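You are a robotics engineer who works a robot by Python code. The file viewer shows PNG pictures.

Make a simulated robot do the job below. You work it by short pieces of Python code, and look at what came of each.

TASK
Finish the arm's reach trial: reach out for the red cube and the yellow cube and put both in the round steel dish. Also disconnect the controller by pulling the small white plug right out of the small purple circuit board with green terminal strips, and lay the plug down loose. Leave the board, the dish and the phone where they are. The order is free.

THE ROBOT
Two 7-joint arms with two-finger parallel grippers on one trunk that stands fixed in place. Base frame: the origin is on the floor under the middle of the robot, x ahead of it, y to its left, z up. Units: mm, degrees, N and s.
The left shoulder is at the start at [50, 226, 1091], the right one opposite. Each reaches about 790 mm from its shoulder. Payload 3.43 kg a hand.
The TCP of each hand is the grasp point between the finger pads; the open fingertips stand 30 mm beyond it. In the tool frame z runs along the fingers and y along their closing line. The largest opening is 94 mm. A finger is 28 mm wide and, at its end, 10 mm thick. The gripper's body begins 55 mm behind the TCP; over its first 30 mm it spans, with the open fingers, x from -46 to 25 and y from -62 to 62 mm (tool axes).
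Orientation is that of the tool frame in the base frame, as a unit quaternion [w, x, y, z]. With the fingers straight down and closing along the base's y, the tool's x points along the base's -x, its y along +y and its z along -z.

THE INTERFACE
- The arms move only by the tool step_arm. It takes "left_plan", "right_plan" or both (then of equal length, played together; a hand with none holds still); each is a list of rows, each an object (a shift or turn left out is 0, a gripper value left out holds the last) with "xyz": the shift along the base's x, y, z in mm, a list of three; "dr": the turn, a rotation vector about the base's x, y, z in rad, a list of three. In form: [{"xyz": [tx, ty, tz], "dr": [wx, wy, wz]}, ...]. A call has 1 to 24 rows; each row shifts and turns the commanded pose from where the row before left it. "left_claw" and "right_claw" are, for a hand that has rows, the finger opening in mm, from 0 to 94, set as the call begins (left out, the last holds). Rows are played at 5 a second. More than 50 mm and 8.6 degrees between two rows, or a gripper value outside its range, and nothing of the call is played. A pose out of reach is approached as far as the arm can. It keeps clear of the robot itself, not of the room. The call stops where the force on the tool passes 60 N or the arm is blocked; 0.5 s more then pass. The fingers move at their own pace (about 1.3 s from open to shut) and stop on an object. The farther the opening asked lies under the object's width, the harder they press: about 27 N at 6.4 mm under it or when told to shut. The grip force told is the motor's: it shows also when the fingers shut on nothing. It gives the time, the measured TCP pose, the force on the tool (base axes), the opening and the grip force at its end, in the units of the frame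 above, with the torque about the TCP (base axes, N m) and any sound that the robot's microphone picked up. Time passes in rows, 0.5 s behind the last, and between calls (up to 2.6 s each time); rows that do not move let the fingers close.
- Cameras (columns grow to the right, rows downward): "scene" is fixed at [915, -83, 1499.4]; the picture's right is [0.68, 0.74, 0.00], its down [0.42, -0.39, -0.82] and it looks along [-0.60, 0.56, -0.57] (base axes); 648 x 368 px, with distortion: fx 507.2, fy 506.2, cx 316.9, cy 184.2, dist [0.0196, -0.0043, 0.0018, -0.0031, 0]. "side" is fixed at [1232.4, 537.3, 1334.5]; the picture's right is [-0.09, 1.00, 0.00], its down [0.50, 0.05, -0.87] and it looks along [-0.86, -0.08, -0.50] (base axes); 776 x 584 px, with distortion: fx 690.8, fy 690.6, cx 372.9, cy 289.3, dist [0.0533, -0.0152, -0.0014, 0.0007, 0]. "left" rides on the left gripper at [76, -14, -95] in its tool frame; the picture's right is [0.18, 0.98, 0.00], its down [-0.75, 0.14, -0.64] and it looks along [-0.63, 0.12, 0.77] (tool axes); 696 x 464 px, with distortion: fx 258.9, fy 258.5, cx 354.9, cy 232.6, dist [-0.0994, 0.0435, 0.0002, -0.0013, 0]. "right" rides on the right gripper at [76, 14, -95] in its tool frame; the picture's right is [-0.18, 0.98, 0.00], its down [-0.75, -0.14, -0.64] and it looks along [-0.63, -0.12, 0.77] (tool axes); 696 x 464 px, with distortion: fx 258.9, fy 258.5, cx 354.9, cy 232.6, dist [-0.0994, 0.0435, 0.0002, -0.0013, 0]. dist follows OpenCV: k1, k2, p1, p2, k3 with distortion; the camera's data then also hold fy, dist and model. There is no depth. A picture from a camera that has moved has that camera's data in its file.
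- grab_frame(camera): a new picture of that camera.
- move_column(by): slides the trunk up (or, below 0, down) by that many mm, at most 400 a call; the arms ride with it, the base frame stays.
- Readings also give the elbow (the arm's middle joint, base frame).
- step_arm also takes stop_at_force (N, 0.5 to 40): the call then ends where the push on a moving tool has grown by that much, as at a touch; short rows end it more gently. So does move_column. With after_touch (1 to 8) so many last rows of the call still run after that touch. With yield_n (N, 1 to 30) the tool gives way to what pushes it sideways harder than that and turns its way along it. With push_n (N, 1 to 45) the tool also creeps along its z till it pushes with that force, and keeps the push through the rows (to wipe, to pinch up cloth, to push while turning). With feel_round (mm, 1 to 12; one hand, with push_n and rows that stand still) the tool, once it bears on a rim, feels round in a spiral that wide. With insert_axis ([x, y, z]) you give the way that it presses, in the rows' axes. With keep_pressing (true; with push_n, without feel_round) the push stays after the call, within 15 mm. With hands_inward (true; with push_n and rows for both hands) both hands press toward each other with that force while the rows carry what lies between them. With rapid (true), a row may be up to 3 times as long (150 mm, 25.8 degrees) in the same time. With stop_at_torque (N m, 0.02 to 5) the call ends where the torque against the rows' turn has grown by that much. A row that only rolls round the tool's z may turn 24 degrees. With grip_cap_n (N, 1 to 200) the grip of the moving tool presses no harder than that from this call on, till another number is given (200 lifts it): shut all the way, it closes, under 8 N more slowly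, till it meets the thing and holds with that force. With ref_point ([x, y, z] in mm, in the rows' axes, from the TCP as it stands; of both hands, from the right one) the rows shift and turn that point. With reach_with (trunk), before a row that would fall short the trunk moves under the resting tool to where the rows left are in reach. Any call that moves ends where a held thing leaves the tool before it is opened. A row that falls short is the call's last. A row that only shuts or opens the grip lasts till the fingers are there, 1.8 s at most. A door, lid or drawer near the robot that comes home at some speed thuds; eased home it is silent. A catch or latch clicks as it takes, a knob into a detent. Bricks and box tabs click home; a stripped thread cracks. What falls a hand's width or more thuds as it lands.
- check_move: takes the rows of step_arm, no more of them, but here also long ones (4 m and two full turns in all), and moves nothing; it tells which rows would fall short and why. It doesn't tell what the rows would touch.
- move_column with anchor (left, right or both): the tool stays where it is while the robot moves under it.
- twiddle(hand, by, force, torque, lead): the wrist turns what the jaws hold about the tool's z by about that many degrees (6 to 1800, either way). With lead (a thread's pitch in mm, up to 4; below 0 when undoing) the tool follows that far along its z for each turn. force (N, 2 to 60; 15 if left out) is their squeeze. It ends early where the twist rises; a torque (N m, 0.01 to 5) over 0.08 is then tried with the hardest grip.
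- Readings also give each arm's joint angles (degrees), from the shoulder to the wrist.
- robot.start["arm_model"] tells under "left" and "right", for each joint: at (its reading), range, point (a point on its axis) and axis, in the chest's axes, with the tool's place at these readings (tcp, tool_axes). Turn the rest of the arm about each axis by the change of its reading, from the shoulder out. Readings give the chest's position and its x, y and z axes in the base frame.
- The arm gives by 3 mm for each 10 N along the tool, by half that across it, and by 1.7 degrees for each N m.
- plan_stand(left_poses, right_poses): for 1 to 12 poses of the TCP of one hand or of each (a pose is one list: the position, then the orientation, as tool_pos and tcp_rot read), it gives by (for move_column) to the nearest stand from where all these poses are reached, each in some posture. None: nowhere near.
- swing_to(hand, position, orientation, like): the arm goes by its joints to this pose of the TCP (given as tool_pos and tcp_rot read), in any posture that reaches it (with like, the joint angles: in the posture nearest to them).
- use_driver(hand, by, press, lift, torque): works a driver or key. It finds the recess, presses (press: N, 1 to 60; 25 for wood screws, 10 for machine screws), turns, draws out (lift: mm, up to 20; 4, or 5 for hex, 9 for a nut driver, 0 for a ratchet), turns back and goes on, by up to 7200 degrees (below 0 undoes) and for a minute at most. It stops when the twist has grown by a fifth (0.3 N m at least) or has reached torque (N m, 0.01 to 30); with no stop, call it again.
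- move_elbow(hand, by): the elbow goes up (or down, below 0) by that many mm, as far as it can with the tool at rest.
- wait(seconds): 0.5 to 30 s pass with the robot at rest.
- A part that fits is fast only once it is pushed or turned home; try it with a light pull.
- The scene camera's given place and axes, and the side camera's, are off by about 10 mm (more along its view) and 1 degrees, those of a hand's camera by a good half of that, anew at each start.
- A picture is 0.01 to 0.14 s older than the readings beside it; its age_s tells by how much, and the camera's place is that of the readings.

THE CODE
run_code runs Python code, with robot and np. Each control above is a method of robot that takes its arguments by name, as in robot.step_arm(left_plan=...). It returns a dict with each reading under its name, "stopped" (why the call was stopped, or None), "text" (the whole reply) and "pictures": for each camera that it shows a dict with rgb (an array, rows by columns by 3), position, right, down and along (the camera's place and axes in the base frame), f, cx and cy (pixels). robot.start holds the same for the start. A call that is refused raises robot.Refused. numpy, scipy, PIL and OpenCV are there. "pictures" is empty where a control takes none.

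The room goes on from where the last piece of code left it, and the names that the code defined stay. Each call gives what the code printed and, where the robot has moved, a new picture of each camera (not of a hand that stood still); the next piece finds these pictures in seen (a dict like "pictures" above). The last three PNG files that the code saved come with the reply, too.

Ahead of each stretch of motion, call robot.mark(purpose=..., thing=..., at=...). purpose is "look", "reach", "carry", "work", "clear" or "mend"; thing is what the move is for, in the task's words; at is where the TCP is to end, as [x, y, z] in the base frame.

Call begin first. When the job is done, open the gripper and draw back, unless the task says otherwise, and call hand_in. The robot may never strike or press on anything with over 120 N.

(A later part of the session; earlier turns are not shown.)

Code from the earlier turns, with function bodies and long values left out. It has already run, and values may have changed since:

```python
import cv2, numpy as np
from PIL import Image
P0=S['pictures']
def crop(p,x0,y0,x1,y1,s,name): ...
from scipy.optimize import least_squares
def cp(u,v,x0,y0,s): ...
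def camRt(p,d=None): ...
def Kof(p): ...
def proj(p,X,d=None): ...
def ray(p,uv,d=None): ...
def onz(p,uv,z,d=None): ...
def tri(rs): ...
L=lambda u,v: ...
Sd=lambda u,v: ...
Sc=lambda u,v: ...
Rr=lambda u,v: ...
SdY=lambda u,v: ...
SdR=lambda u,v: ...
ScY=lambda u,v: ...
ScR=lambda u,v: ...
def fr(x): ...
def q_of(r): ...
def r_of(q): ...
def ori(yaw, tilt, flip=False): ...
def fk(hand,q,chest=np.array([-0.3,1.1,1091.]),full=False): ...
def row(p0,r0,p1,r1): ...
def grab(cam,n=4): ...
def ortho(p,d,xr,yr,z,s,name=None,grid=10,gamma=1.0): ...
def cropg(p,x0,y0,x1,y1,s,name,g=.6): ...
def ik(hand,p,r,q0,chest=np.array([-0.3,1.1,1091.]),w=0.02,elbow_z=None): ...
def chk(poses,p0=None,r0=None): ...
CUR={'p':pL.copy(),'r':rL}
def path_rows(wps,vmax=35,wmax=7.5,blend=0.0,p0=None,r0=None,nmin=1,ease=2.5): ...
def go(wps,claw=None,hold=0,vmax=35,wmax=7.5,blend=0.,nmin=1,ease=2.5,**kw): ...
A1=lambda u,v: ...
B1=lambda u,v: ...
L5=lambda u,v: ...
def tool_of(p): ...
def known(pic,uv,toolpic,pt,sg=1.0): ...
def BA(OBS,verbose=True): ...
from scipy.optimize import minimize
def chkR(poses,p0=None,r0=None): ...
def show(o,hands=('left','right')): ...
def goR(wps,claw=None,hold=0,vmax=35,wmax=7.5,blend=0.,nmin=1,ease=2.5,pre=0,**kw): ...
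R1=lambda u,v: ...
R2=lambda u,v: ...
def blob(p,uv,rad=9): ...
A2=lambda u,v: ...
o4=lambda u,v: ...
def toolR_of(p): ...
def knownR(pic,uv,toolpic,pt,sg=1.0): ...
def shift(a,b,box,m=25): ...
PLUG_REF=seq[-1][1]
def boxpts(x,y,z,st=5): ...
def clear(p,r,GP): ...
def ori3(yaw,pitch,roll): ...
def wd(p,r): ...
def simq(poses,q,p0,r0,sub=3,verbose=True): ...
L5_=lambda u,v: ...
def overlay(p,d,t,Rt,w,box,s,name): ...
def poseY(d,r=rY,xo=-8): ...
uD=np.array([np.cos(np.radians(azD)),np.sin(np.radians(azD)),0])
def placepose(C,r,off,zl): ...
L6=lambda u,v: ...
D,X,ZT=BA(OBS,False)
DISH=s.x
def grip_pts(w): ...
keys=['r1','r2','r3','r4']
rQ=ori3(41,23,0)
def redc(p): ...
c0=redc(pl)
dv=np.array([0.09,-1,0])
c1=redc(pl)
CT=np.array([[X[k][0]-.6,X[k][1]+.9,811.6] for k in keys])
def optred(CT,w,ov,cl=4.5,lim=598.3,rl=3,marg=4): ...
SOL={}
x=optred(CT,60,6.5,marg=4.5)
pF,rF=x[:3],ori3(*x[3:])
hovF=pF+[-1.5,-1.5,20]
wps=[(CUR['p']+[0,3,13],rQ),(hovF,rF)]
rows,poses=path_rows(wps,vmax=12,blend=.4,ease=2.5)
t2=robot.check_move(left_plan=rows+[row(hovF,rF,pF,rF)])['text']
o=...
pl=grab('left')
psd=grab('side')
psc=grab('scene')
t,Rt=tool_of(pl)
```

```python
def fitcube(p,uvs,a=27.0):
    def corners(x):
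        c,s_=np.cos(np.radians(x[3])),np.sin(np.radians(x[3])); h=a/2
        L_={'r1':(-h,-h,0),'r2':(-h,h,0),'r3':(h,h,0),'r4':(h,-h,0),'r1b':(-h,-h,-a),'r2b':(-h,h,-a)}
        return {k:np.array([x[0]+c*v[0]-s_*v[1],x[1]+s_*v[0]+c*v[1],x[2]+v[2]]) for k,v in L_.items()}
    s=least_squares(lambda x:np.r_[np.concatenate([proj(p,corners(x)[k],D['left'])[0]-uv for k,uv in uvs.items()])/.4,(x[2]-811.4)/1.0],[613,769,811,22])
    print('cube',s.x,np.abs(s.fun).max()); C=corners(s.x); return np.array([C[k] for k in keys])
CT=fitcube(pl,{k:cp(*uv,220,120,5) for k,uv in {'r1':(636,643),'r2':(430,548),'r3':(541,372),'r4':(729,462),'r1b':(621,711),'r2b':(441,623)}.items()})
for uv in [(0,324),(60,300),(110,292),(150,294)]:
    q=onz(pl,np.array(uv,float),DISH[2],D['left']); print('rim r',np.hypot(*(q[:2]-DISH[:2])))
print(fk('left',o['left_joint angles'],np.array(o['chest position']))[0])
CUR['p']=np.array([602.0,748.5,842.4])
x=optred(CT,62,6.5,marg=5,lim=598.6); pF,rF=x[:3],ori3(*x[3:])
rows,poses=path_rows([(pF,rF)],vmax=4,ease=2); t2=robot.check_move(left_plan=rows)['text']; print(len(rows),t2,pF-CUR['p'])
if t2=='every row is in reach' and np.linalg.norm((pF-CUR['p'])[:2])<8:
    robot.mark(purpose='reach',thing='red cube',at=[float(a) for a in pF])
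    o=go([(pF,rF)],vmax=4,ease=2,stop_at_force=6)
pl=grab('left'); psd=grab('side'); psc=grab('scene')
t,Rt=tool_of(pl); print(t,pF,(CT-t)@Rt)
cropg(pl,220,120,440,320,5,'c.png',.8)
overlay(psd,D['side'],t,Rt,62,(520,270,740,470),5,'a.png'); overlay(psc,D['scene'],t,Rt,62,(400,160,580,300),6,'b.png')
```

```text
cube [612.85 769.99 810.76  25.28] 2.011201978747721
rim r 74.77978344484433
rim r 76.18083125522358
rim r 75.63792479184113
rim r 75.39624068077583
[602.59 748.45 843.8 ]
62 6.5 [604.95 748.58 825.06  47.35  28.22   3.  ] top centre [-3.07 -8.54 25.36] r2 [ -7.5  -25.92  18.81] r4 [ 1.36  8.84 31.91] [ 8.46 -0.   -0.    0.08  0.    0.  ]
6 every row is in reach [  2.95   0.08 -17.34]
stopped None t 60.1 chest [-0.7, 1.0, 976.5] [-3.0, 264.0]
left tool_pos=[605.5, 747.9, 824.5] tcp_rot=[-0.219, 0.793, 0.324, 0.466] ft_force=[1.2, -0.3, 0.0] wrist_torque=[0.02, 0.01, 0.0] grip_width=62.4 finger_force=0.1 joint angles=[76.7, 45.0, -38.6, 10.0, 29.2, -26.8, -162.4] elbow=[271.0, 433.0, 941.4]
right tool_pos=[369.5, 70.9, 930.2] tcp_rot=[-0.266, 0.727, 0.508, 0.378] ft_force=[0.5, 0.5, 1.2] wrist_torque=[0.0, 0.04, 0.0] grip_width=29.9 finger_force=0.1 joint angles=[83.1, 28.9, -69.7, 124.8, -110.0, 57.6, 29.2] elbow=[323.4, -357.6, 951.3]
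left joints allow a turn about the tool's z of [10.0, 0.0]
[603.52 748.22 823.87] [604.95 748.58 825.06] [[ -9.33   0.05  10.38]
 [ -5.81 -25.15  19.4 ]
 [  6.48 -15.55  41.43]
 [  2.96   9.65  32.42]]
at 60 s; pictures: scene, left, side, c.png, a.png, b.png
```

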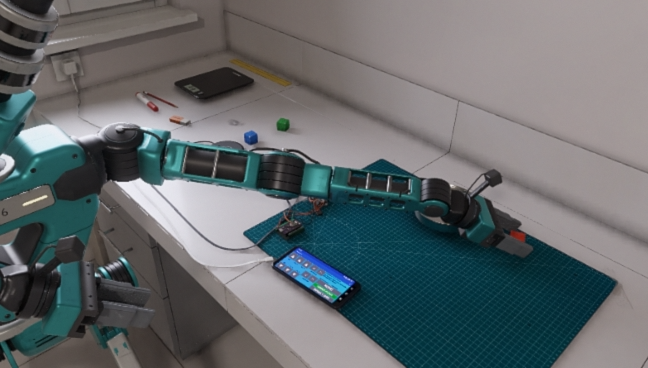

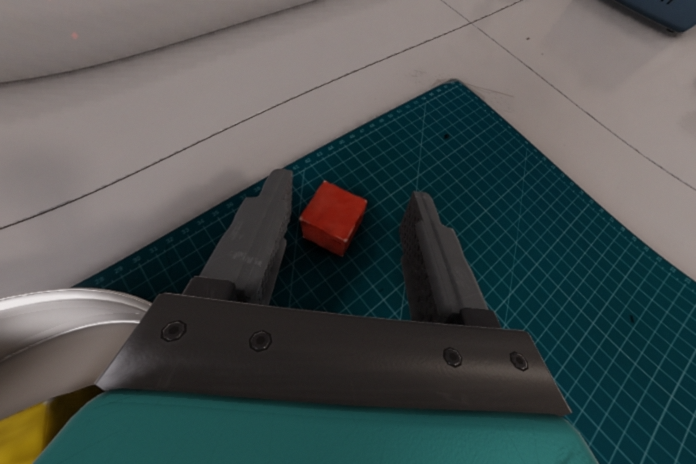

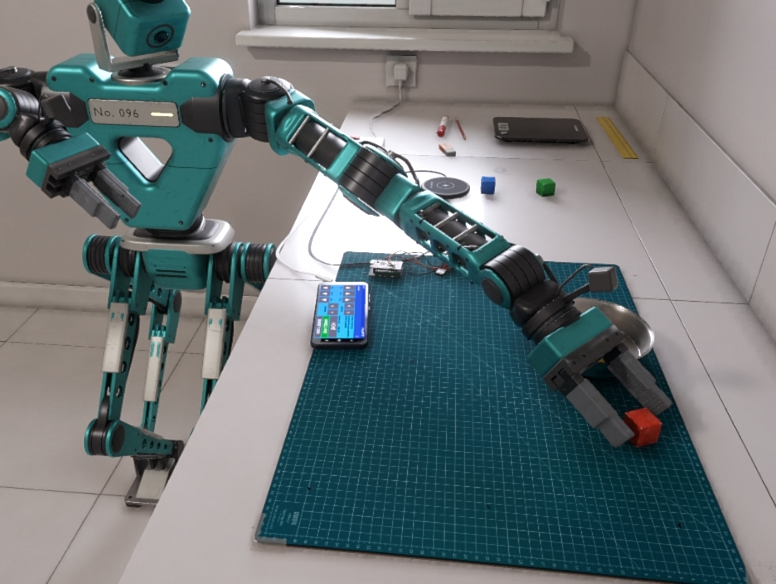

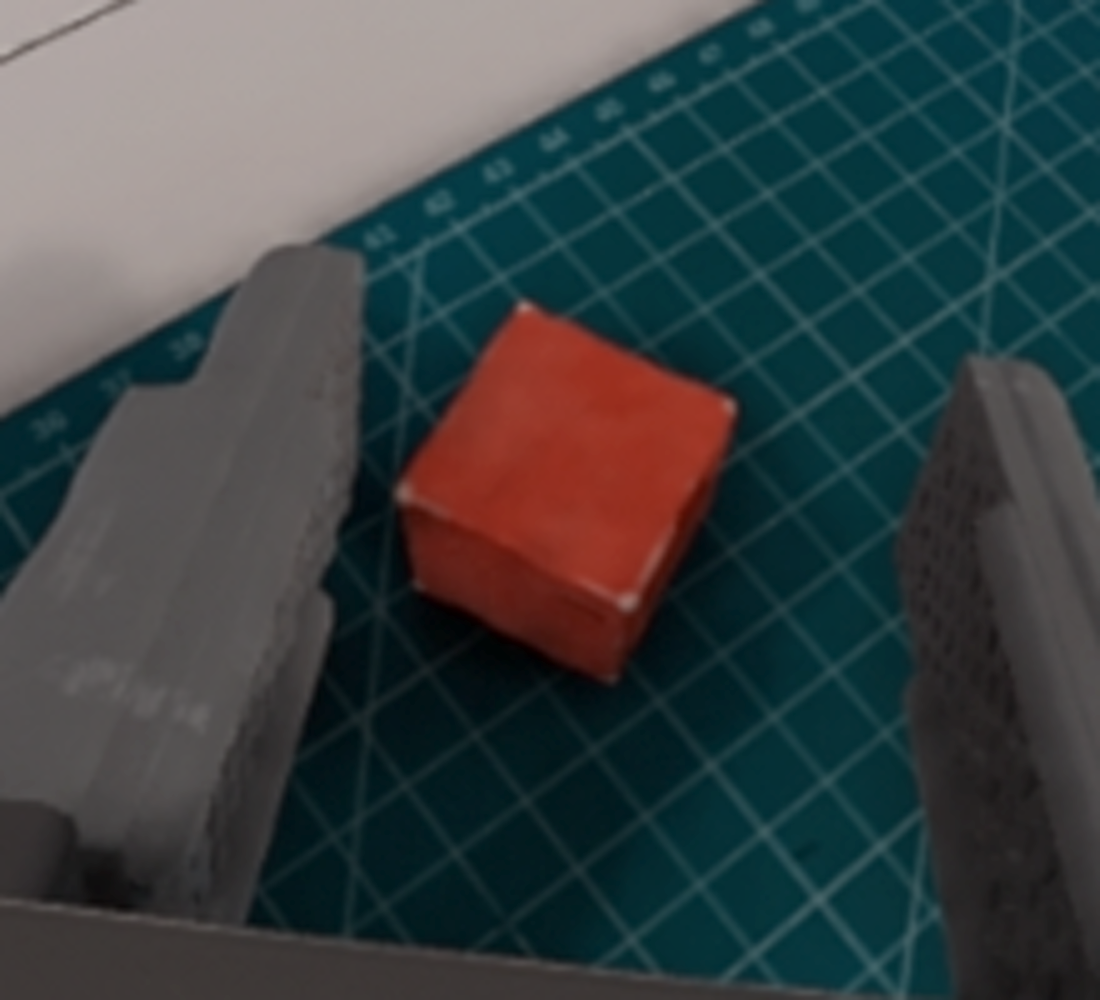

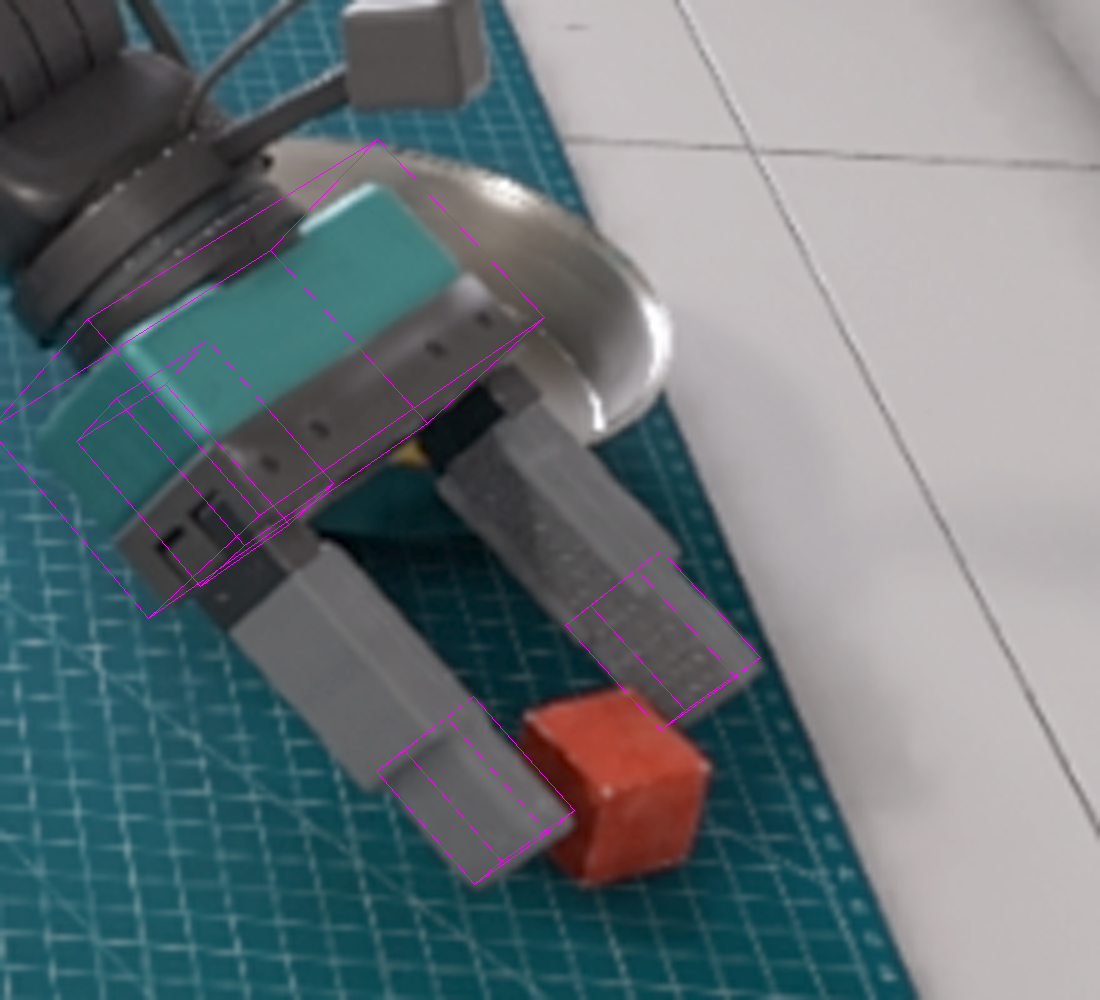

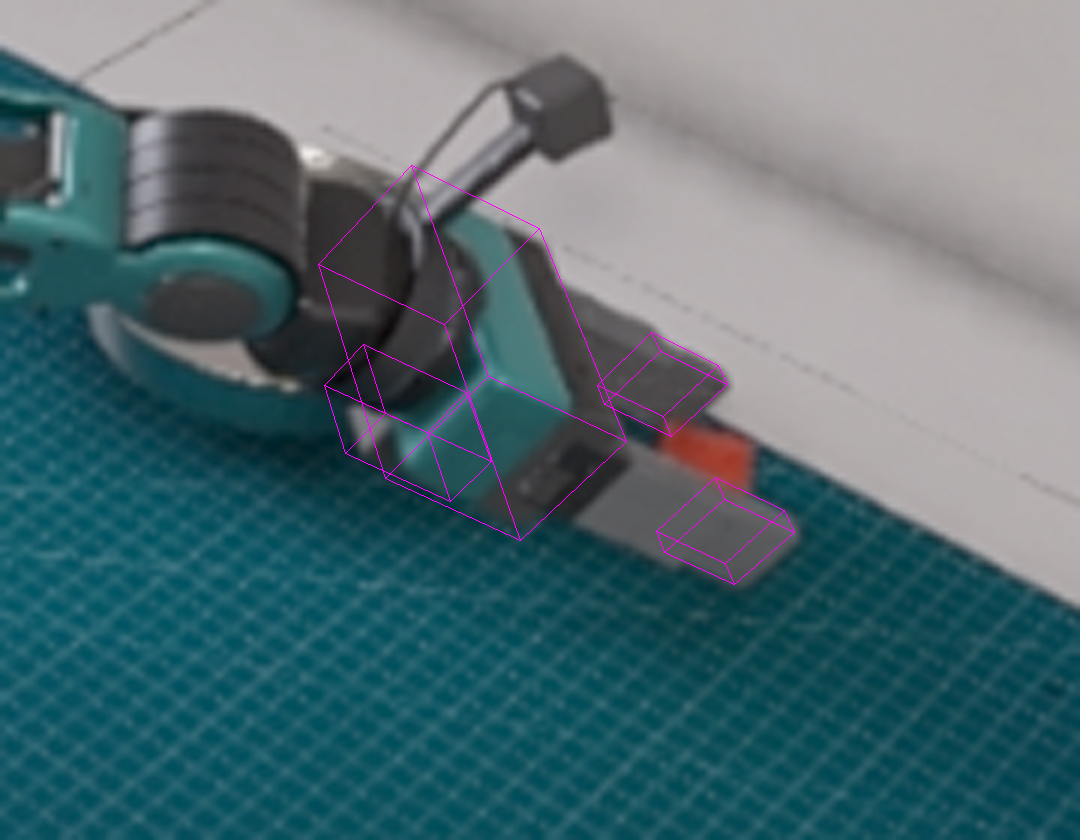

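```python
o=robot.step_arm(left_plan=[{'xyz':[0,0,0]}],left_claw=0,grip_cap_n=14); show(o,('left',))
pl=grab('left'); psd=grab('side'); psc=grab('scene')
t,Rt=tool_of(pl); w=o['left_grip_width']
cropg(pl,270,140,430,300,6,'c.png',.8)
overlay(psd,D['side'],t,Rt,w,(580,360,700,470),8,'a.png'); overlay(psc,D['scene'],t,Rt,w,(460,195,560,275),10,'b.png')
```

```text
stopped None t 62.4 chest [-0.7, 0.9, 976.6] [-5.0, 262.0]
left tool_pos=[606.5, 748.0, 825.2] tcp_rot=[-0.218, 0.793, 0.324, 0.467] ft_force=[-0.6, -0.1, 0.0] wrist_torque=[-0.04, -0.03, 0.03] grip_width=27.4 finger_force=13.5 joint angles=[77.9, 44.1, -36.6, 7.7, 28.0, -25.9, -164.1] elbow=[273.5, 425.4, 947.6]
left_mean force [-0.08, -0.07, 0.16]
right_mean force [0.15, -0.08, 0.11]
left joints allow a turn about the tool's z of [10.0, 0.0]
at 62 s; pictures: scene, left, side, c.png, a.png, b.png
```

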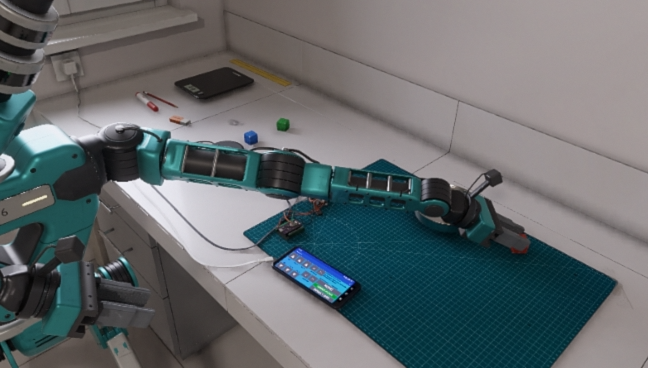

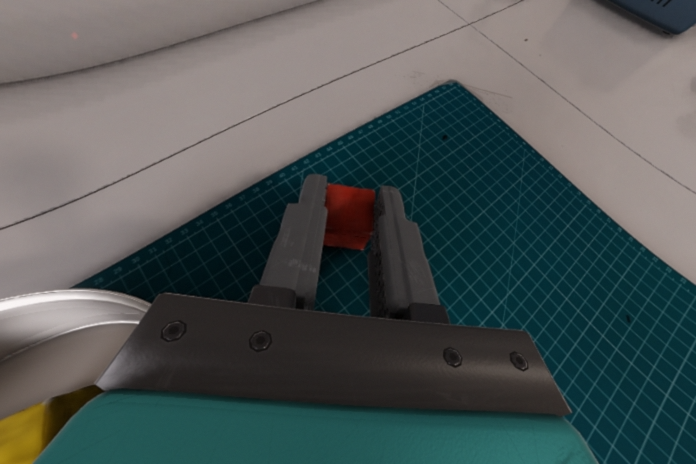

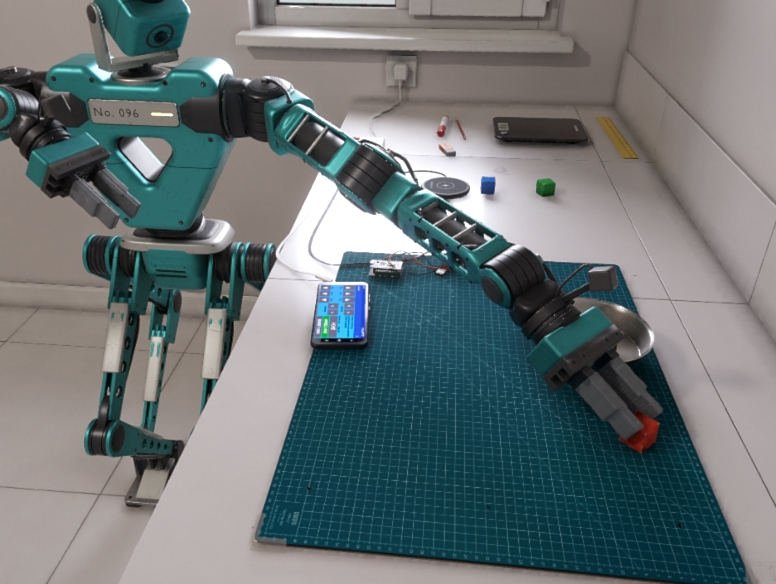

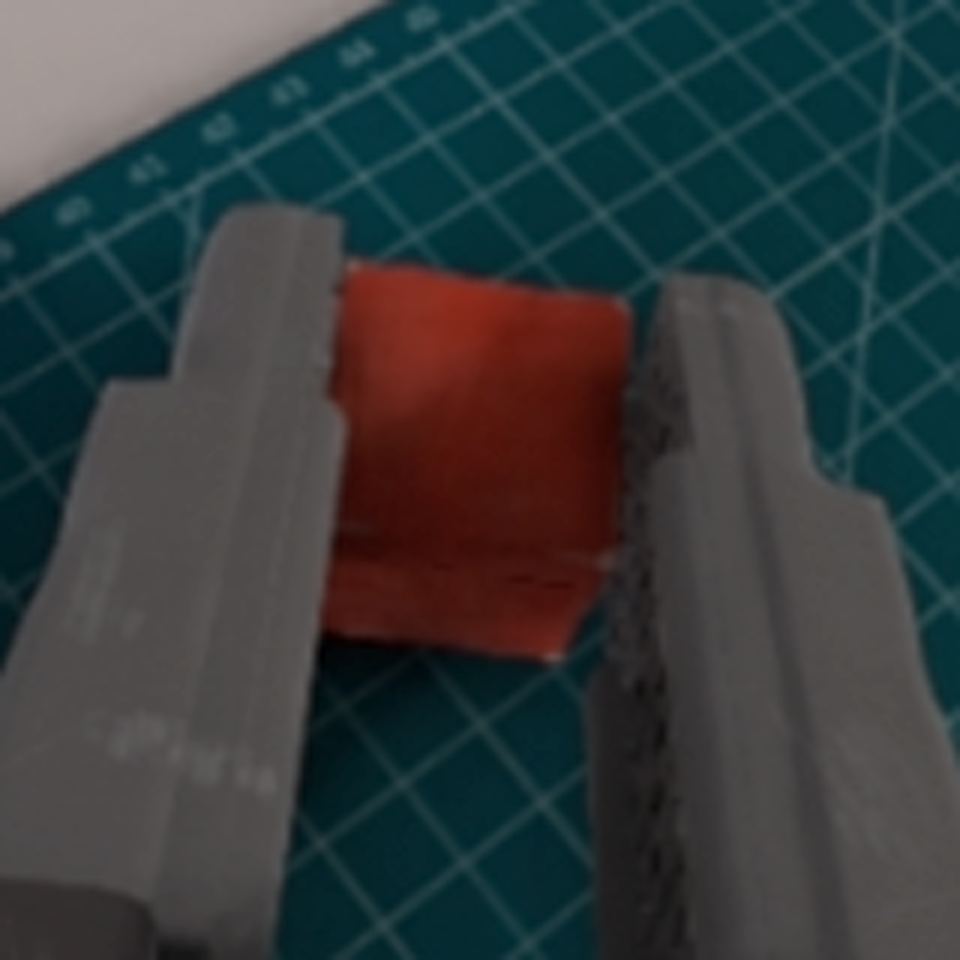

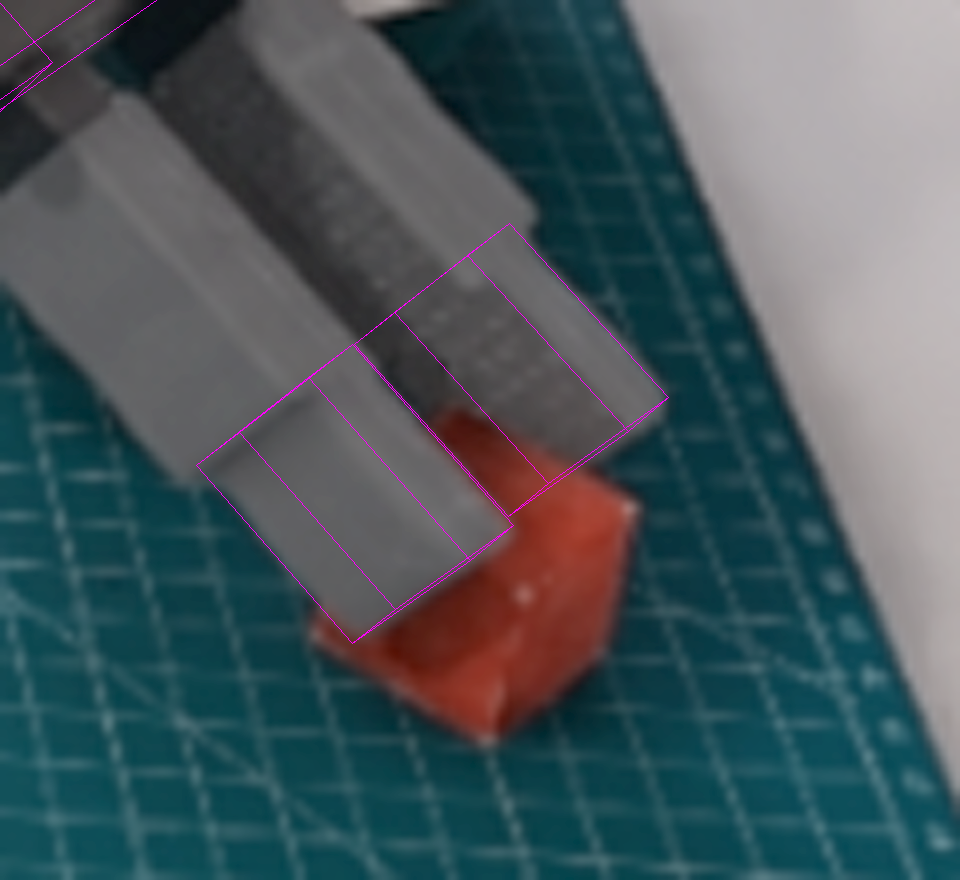

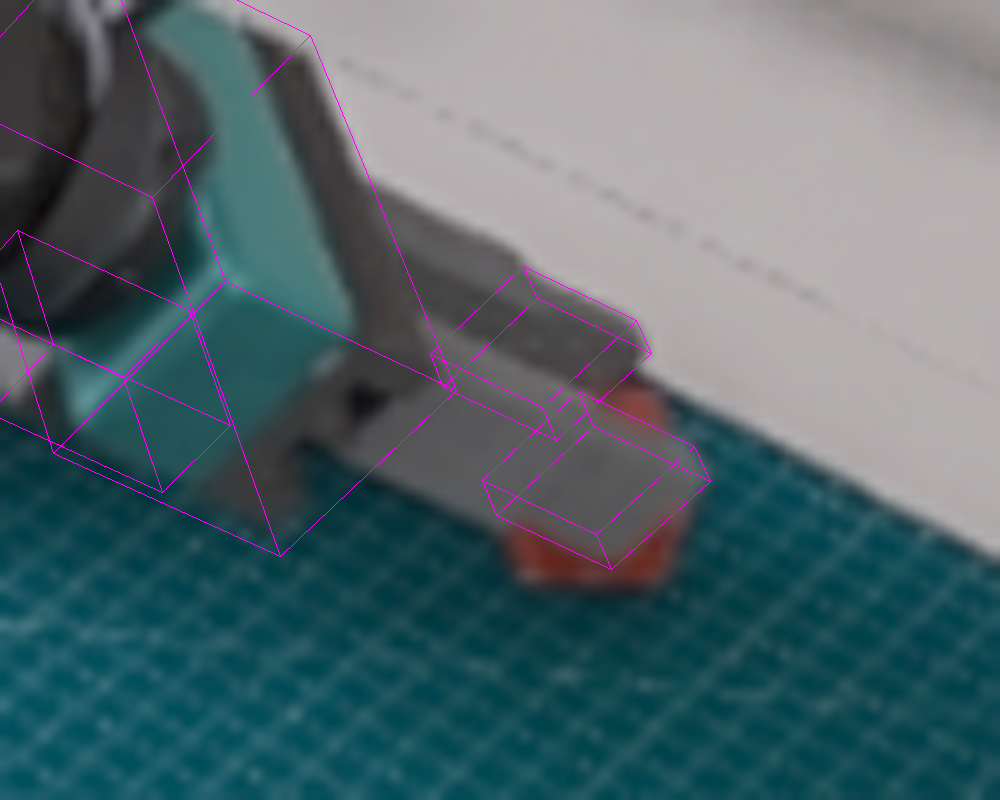

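```python
CT=fitcube(pl,{k:cp(*uv,270,140,6) for k,uv in {'r1':(620,560),'r3':(347,258),'r4':(631,297),'r1b':(562,659)}.items()})
CR=np.array([(c-[0,0,h]-t)@Rt for c in CT for h in (0,27)]); print(CR.mean(0),CR)
yq=onz(psd,np.array([607.,342.]),799.5,D['side']); print('yellow in dish',yq,yq[:2]-DISH[:2],(yq[:2]-DISH[:2])@uD[:2])
def wallclear(p,r,GP):
    W=r.apply(GP)+p; rr=np.hypot(W[:,0]-DISH[0],W[:,1]-DISH[1]); Q=np.stack([rr,W[:,2]],1); d=[]
    for a,b in [((60,786),(71,826)),((71,826.4),(76,826.4))]:
        a,b=np.array(a,float),np.array(b,float); u=np.clip((Q-a)@(b-a)/((b-a)@(b-a)),0,1); d.append(np.linalg.norm(Q-a-u[:,None]*(b-a),axis=1).min())
    return min(d)
for pit in [36,40,44,48]:
    for off in [-18,-24,-30]:
        r=ori3(48,pit,0); p=placepose(CR,r,off,787); W=r.apply(CR)+p
        print(pit,off,p,round(wd(p,r)),round(wallclear(p,r,np.vstack([grip_pts(44),CR])),1),'to yellow centre',np.hypot(*(W.mean(0)-yq)[:2]).round())
```

```text
cube [622.13 765.02 812.24  45.74] 2.4546803152193775
[-11.99  -0.02  32.93] [[ -5.96  12.84  14.36]
 [-29.78  13.95  27.02]
 [ -6.88 -14.14  15.01]
 [-30.7  -13.02  27.67]
 [  5.8  -14.    38.85]
 [-18.02 -12.88  51.51]
 [  6.72  12.98  38.19]
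 [-17.1   14.1   50.85]]
yellow in dish [451.6  761.59 799.5 ] [-8.65 25.72] 14.644389158868343
36 -18 [435.88 707.25 831.86] 465 3.6 to yellow centre 40.0
36 -24 [432.13 702.57 831.86] 459 0.8 to yellow centre 45.0
36 -30 [428.37 697.89 831.86] 453 0.0 to yellow centre 50.0
40 -18 [437.27 708.79 833.91] 474 6.4 to yellow centre 40.0
40 -24 [433.52 704.11 833.91] 468 3.1 to yellow centre 45.0
40 -30 [429.76 699.43 833.91] 462 0.5 to yellow centre 50.0
44 -18 [438.72 710.4  835.74] 485 9.8 to yellow centre 40.0
44 -24 [434.96 705.72 835.74] 479 5.8 to yellow centre 45.0
44 -30 [431.21 701.04 835.74] 473 2.3 to yellow centre 50.0
48 -18 [440.21 712.06 837.34] 497 12.6 to yellow centre 40.0
48 -24 [436.46 707.38 837.34] 491 8.8 to yellow centre 45.0
48 -30 [432.7  702.7  837.34] 485 4.5 to yellow centre 50.0
at 62 s; pictures: none, as the robot has not moved
```

```python
def yclear(p,r,GP):
    W=r.apply(GP)+p; dr=np.hypot(*(W[:,:2]-yq[:2]).T)-19.5; dz=W[:,2]-813
    return np.where((dr>0)&(dz>0),np.hypot(dr,dz),np.maximum(dr,dz)).min()
vD=np.array([-uD[1],uD[0],0]); GPR=np.vstack([grip_pts(40),CR]); best=None
for yaw in [42,48,54]:
    r=ori3(yaw,43,1)
    for off in [-14,-8,-2,4]:
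        for lat in [-18,-23,-28]:
            p=placepose(CR,r,off,786.5)+lat*vD; c=min(wallclear(p,r,GPR),yclear(p,r,GPR))
            if best is None or c>best[0]: best=(c,yaw,off,lat,p,r)
print(best[:5]); pE,rE=best[4:]
CUR['p']=np.array([605.5,748.1,824.8])
wps=[(CUR['p']+[-4,-7,38],ori3(47,28,3)),(CUR['p']+[-45,-18,68],ori3(47,32,2)),(pE+[22,3,62],rE),(pE+[0,0,44],rE),(pE+[0,0,9],rE)]
rows,poses=path_rows(wps,vmax=20,blend=.6,ease=3.5); t2=robot.check_move(left_plan=rows)['text']; print(len(rows),t2)
out=simq(poses+[(pE,rE)],np.array(o['left_joint angles']),CUR['p'],CUR['r'],verbose=False); print([a[2].round() for a in out[::3]],out[-1])
cl=np.array([wallclear(p,r,np.vstack([grip_pts(27),CR])) for p,r in poses]); print(cl.round())
if t2=='every row is in reach' and cl.min()>5 and min(a[2][2] for a in out)>900:
    robot.mark(purpose='carry',thing='red cube',at=[float(a) for a in pE])
    o=go(wps,vmax=20,blend=.6,ease=3.5)
    pl=grab('left'); psd=grab('side'); psc=grab('scene')
    t,Rt=tool_of(pl); print(t,(CR@Rt.T+t)[:,2].min())
    cropg(psd,490,200,690,390,5,'a.png',.7); cropg(psc,370,130,510,250,7,'b.png',.7)
```

```text
(np.float64(2.9070434007853194), 54, -8, -18, array([460.11, 705.35, 834.64]))
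15 every row is in reach
[array([262., 440., 931.]), array([227., 467., 921.]), array([178., 497., 922.]), array([137., 515., 933.]), array([ 95., 526., 949.]), array([ 92., 526., 948.])] (array([  39.73,   83.33,  -35.02,   76.89,   48.06,  -61.6 , -127.97]), np.float64(0.00019876579111873527), array([ 91.9 , 525.98, 947.85]))
[ 6. 10. 18. 31. 39. 31. 26. 23. 23. 26. 32. 31. 25. 17. 14.]
stopped None t 65.8 chest [-0.9, 0.7, 977.0] [-5.0, 262.0]
left tool_pos=[461.5, 706.4, 845.7] tcp_rot=[-0.186, 0.818, 0.409, 0.358] ft_force=[-0.2, -0.3, 3.5] wrist_torque=[0.08, -0.04, 0.02] grip_width=27.4 finger_force=13.0 joint angles=[41.0, 83.4, -35.3, 76.9, 47.8, -62.1, -128.4] elbow=[92.6, 525.2, 952.8]
right tool_pos=[369.4, 70.6, 930.5] tcp_rot=[-0.266, 0.726, 0.508, 0.379] ft_force=[0.6, -0.5, 0.8] wrist_torque=[0.0, -0.01, -0.03] grip_width=29.9 finger_force=0.0 joint angles=[83.0, 28.9, -69.8, 124.9, -110.1, 57.6, 29.2] elbow=[323.4, -357.6, 951.3]
left joints allow a turn about the tool's z of [40.0, -360.0]
[460.11 704.03 845.99] 798.0642734380093
at 66 s; pictures: scene, left, side, a.png, b.png
```

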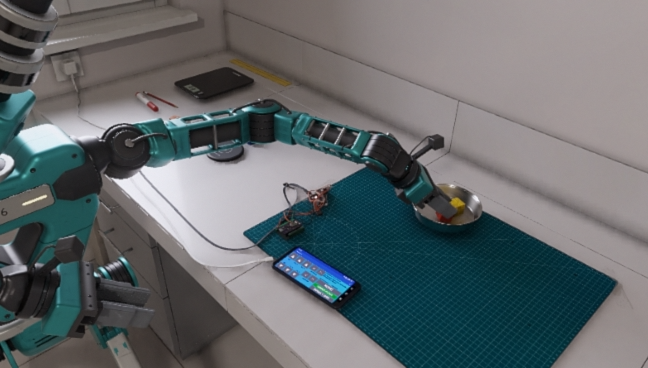

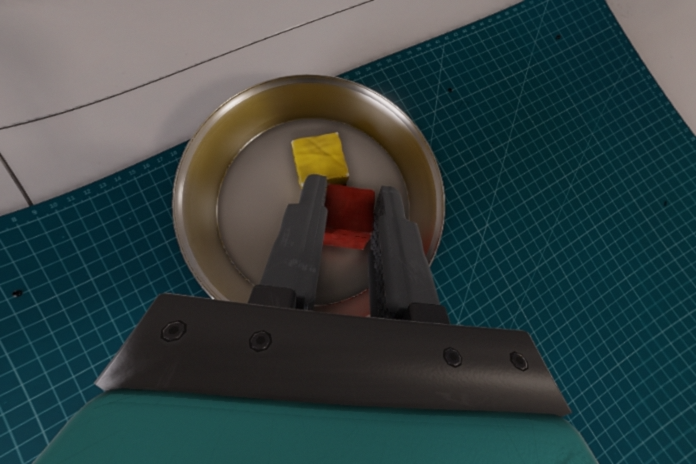

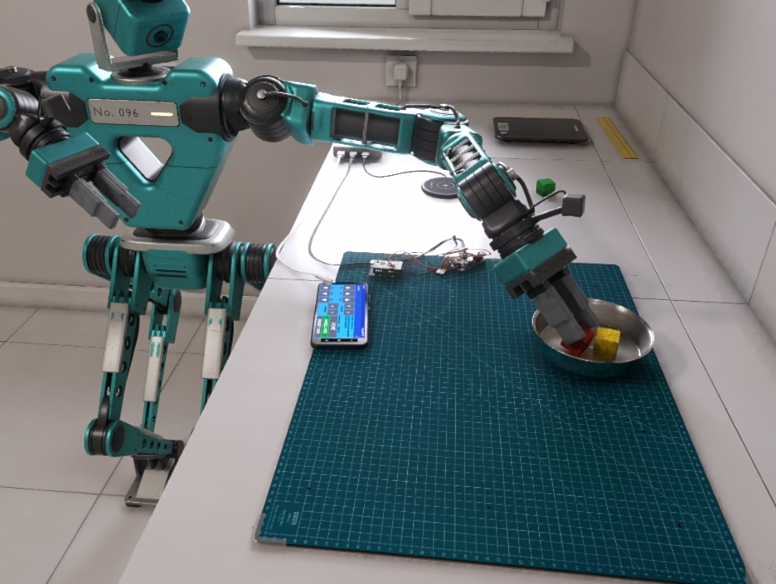

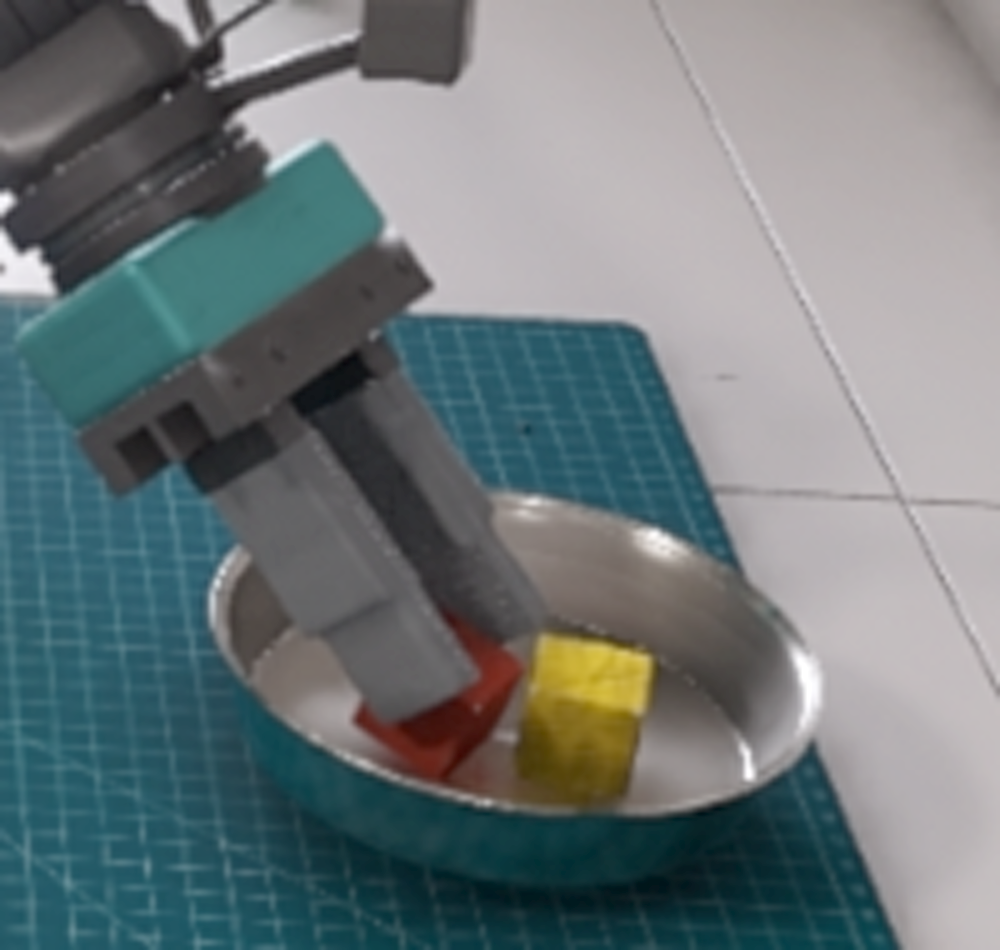

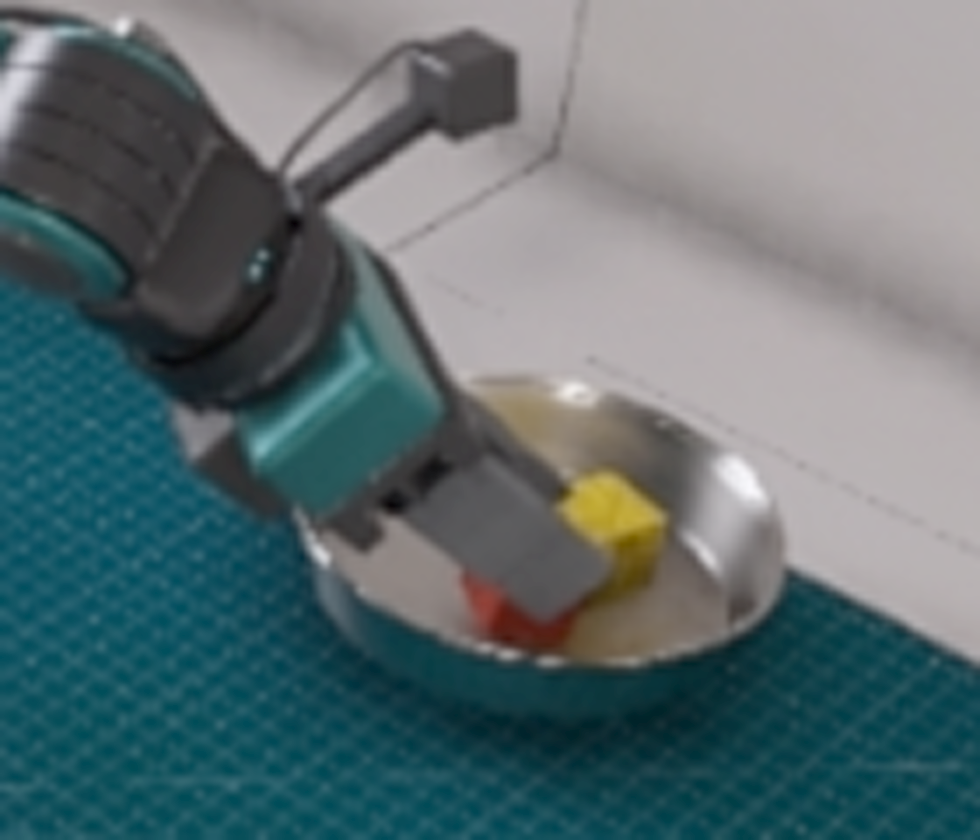

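```python
cropg(pl,250,100,430,280,6,'a.png',.7)
for nm,a,b in [('yellow top centre',(319.,151.),cp(593,672,490,200,5))]:
    print(nm,tri([ray(pl,np.array(a),D['left']),ray(psd,b,D['side']),ray(psc,cp(612,508,370,130,7),D['scene'])]))
flo={'l':[(217,212),(232,160),(265,128),(308,119),(350,125),(390,152),(228,262),(335,304)],
's':[cp(u,v,230,200,3) for u,v in [(930,402),(965,372),(1030,361),(1100,368),(1170,392),(1215,428),(1230,460)]]}
def ff(x): return [np.hypot(*(onz(p,np.array(uv,float),x[2],d)[:2]-x[:2]))-x[3] for k,p,d in [('l',pl,D['left']),('s',P0['side'],D['side'])] for uv in flo[k]]
s=least_squares(ff,[460,735,790,58]); print('floor',s.x,np.std(s.fun))
```

```text
yellow top centre [472.97 755.78 825.66]
floor [458.34 736.02 795.07  64.47] 0.9661680575859078
at 66 s; pictures: a.png
```

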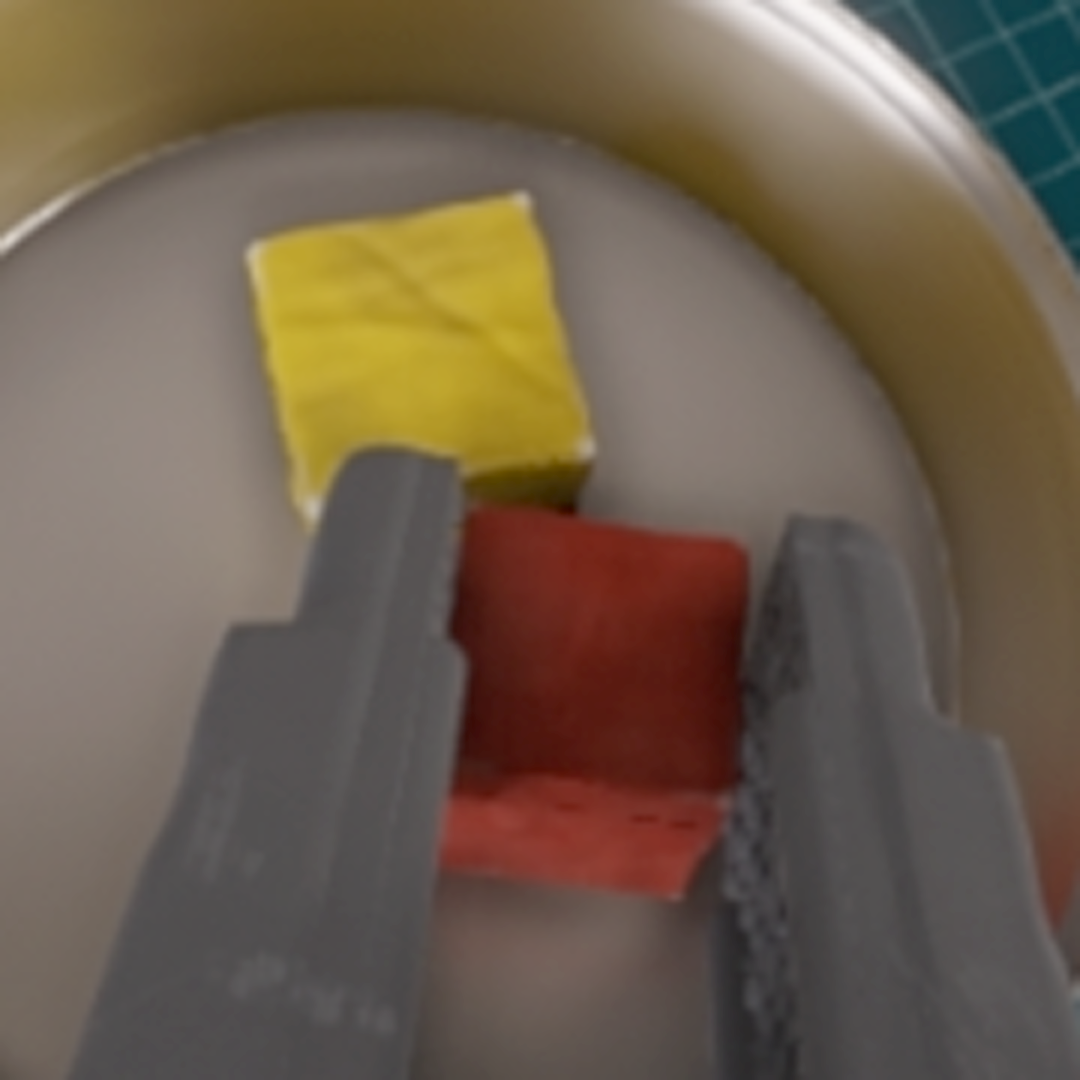

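```python
endp=np.array([440.,590.,940.]); rEnd=ori3(42,38,0)
wps=[(CUR['p']+[-8,-11,45],rE),(endp,rEnd)]
rows,poses=path_rows(wps,vmax=28,blend=.6,ease=3); rows=[{'xyz':[0,0,0]}]*2+rows
t2=robot.check_move(left_plan=rows)['text']; print(t2)
out=simq(poses,np.array(o['left_joint angles']),CUR['p'],CUR['r'],verbose=False); print([a[2].round() for a in out])
if t2=='every row is in reach' and min(a[2][2] for a in out)>900:
    robot.mark(purpose='clear',thing='red cube',at=[float(a) for a in endp])
    o=robot.step_arm(left_plan=rows,left_claw=56); show(o); CUR['p'],CUR['r']=poses[-1]
psd=grab('side'); psc=grab('scene'); pr=grab('right')
Image.fromarray(cv2.resize(np.vstack([P0['side']['rgb'][100:400,250:700],psd['rgb'][100:400,250:700]]),None,fx=2.2,fy=2.2,interpolation=cv2.INTER_CUBIC)).save('a.png')
Image.fromarray(cv2.resize(np.vstack([P0['scene']['rgb'][150:320,170:520],psc['rgb'][150:320,170:520]]),None,fx=3.4,fy=3.4,interpolation=cv2.INTER_CUBIC)).save('b.png')
Image.fromarray(np.hstack([cv2.resize(p['rgb'][20:220,130:300],None,fx=4,fy=4,interpolation=cv2.INTER_CUBIC) for p in (PLUG_REF,pr)])).save('c.png')
for nm,box in [('board',(372,260,406,280)),('phone',(312,285,372,348)),('dish',(630,325,660,372)),('2nd board',(445,248,492,272))]: print(nm,shift(P0['side']['rgb'],psd['rgb'],box))
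```

```text
every row is in reach
[array([ 91., 526., 952.]), array([ 88., 527., 956.]), array([ 82., 528., 964.]), array([ 69., 529., 977.]), array([ 57., 530., 989.]), array([ 48., 529., 998.]), array([  43.,  528., 1003.]), array([  41.,  528., 1005.])]
stopped None t 68.7 chest [-0.6, 0.9, 976.9] [-5.0, 262.0]
left tool_pos=[440.9, 591.0, 940.7] tcp_rot=[-0.158, 0.838, 0.322, 0.41] ft_force=[1.0, -0.3, 0.2] wrist_torque=[-0.04, 0.02, -0.01] grip_width=56.2 finger_force=0.1 joint angles=[43.1, 98.4, -33.2, 105.8, 55.5, -67.5, -120.8] elbow=[39.0, 528.3, 1012.1]
right tool_pos=[369.6, 70.8, 930.4] tcp_rot=[-0.265, 0.727, 0.509, 0.377] ft_force=[0.8, -0.1, -1.0] wrist_torque=[-0.05, -0.02, 0.01] grip_width=29.9 finger_force=0.0 joint angles=[83.0, 28.9, -69.7, 124.8, -110.1, 57.6, 29.2] elbow=[323.4, -357.6, 951.3]
left joints allow a turn about the tool's z of [90.0, -290.0]
board (-2, 0, 0.9325756430625916)
phone (0, 0, 0.900653600692749)
dish (0, 0, 0.9954937100410461)
2nd board (-3, 0, 0.7312542796134949)
at 69 s; pictures: scene, left, side, a.png, b.png, c.png
```

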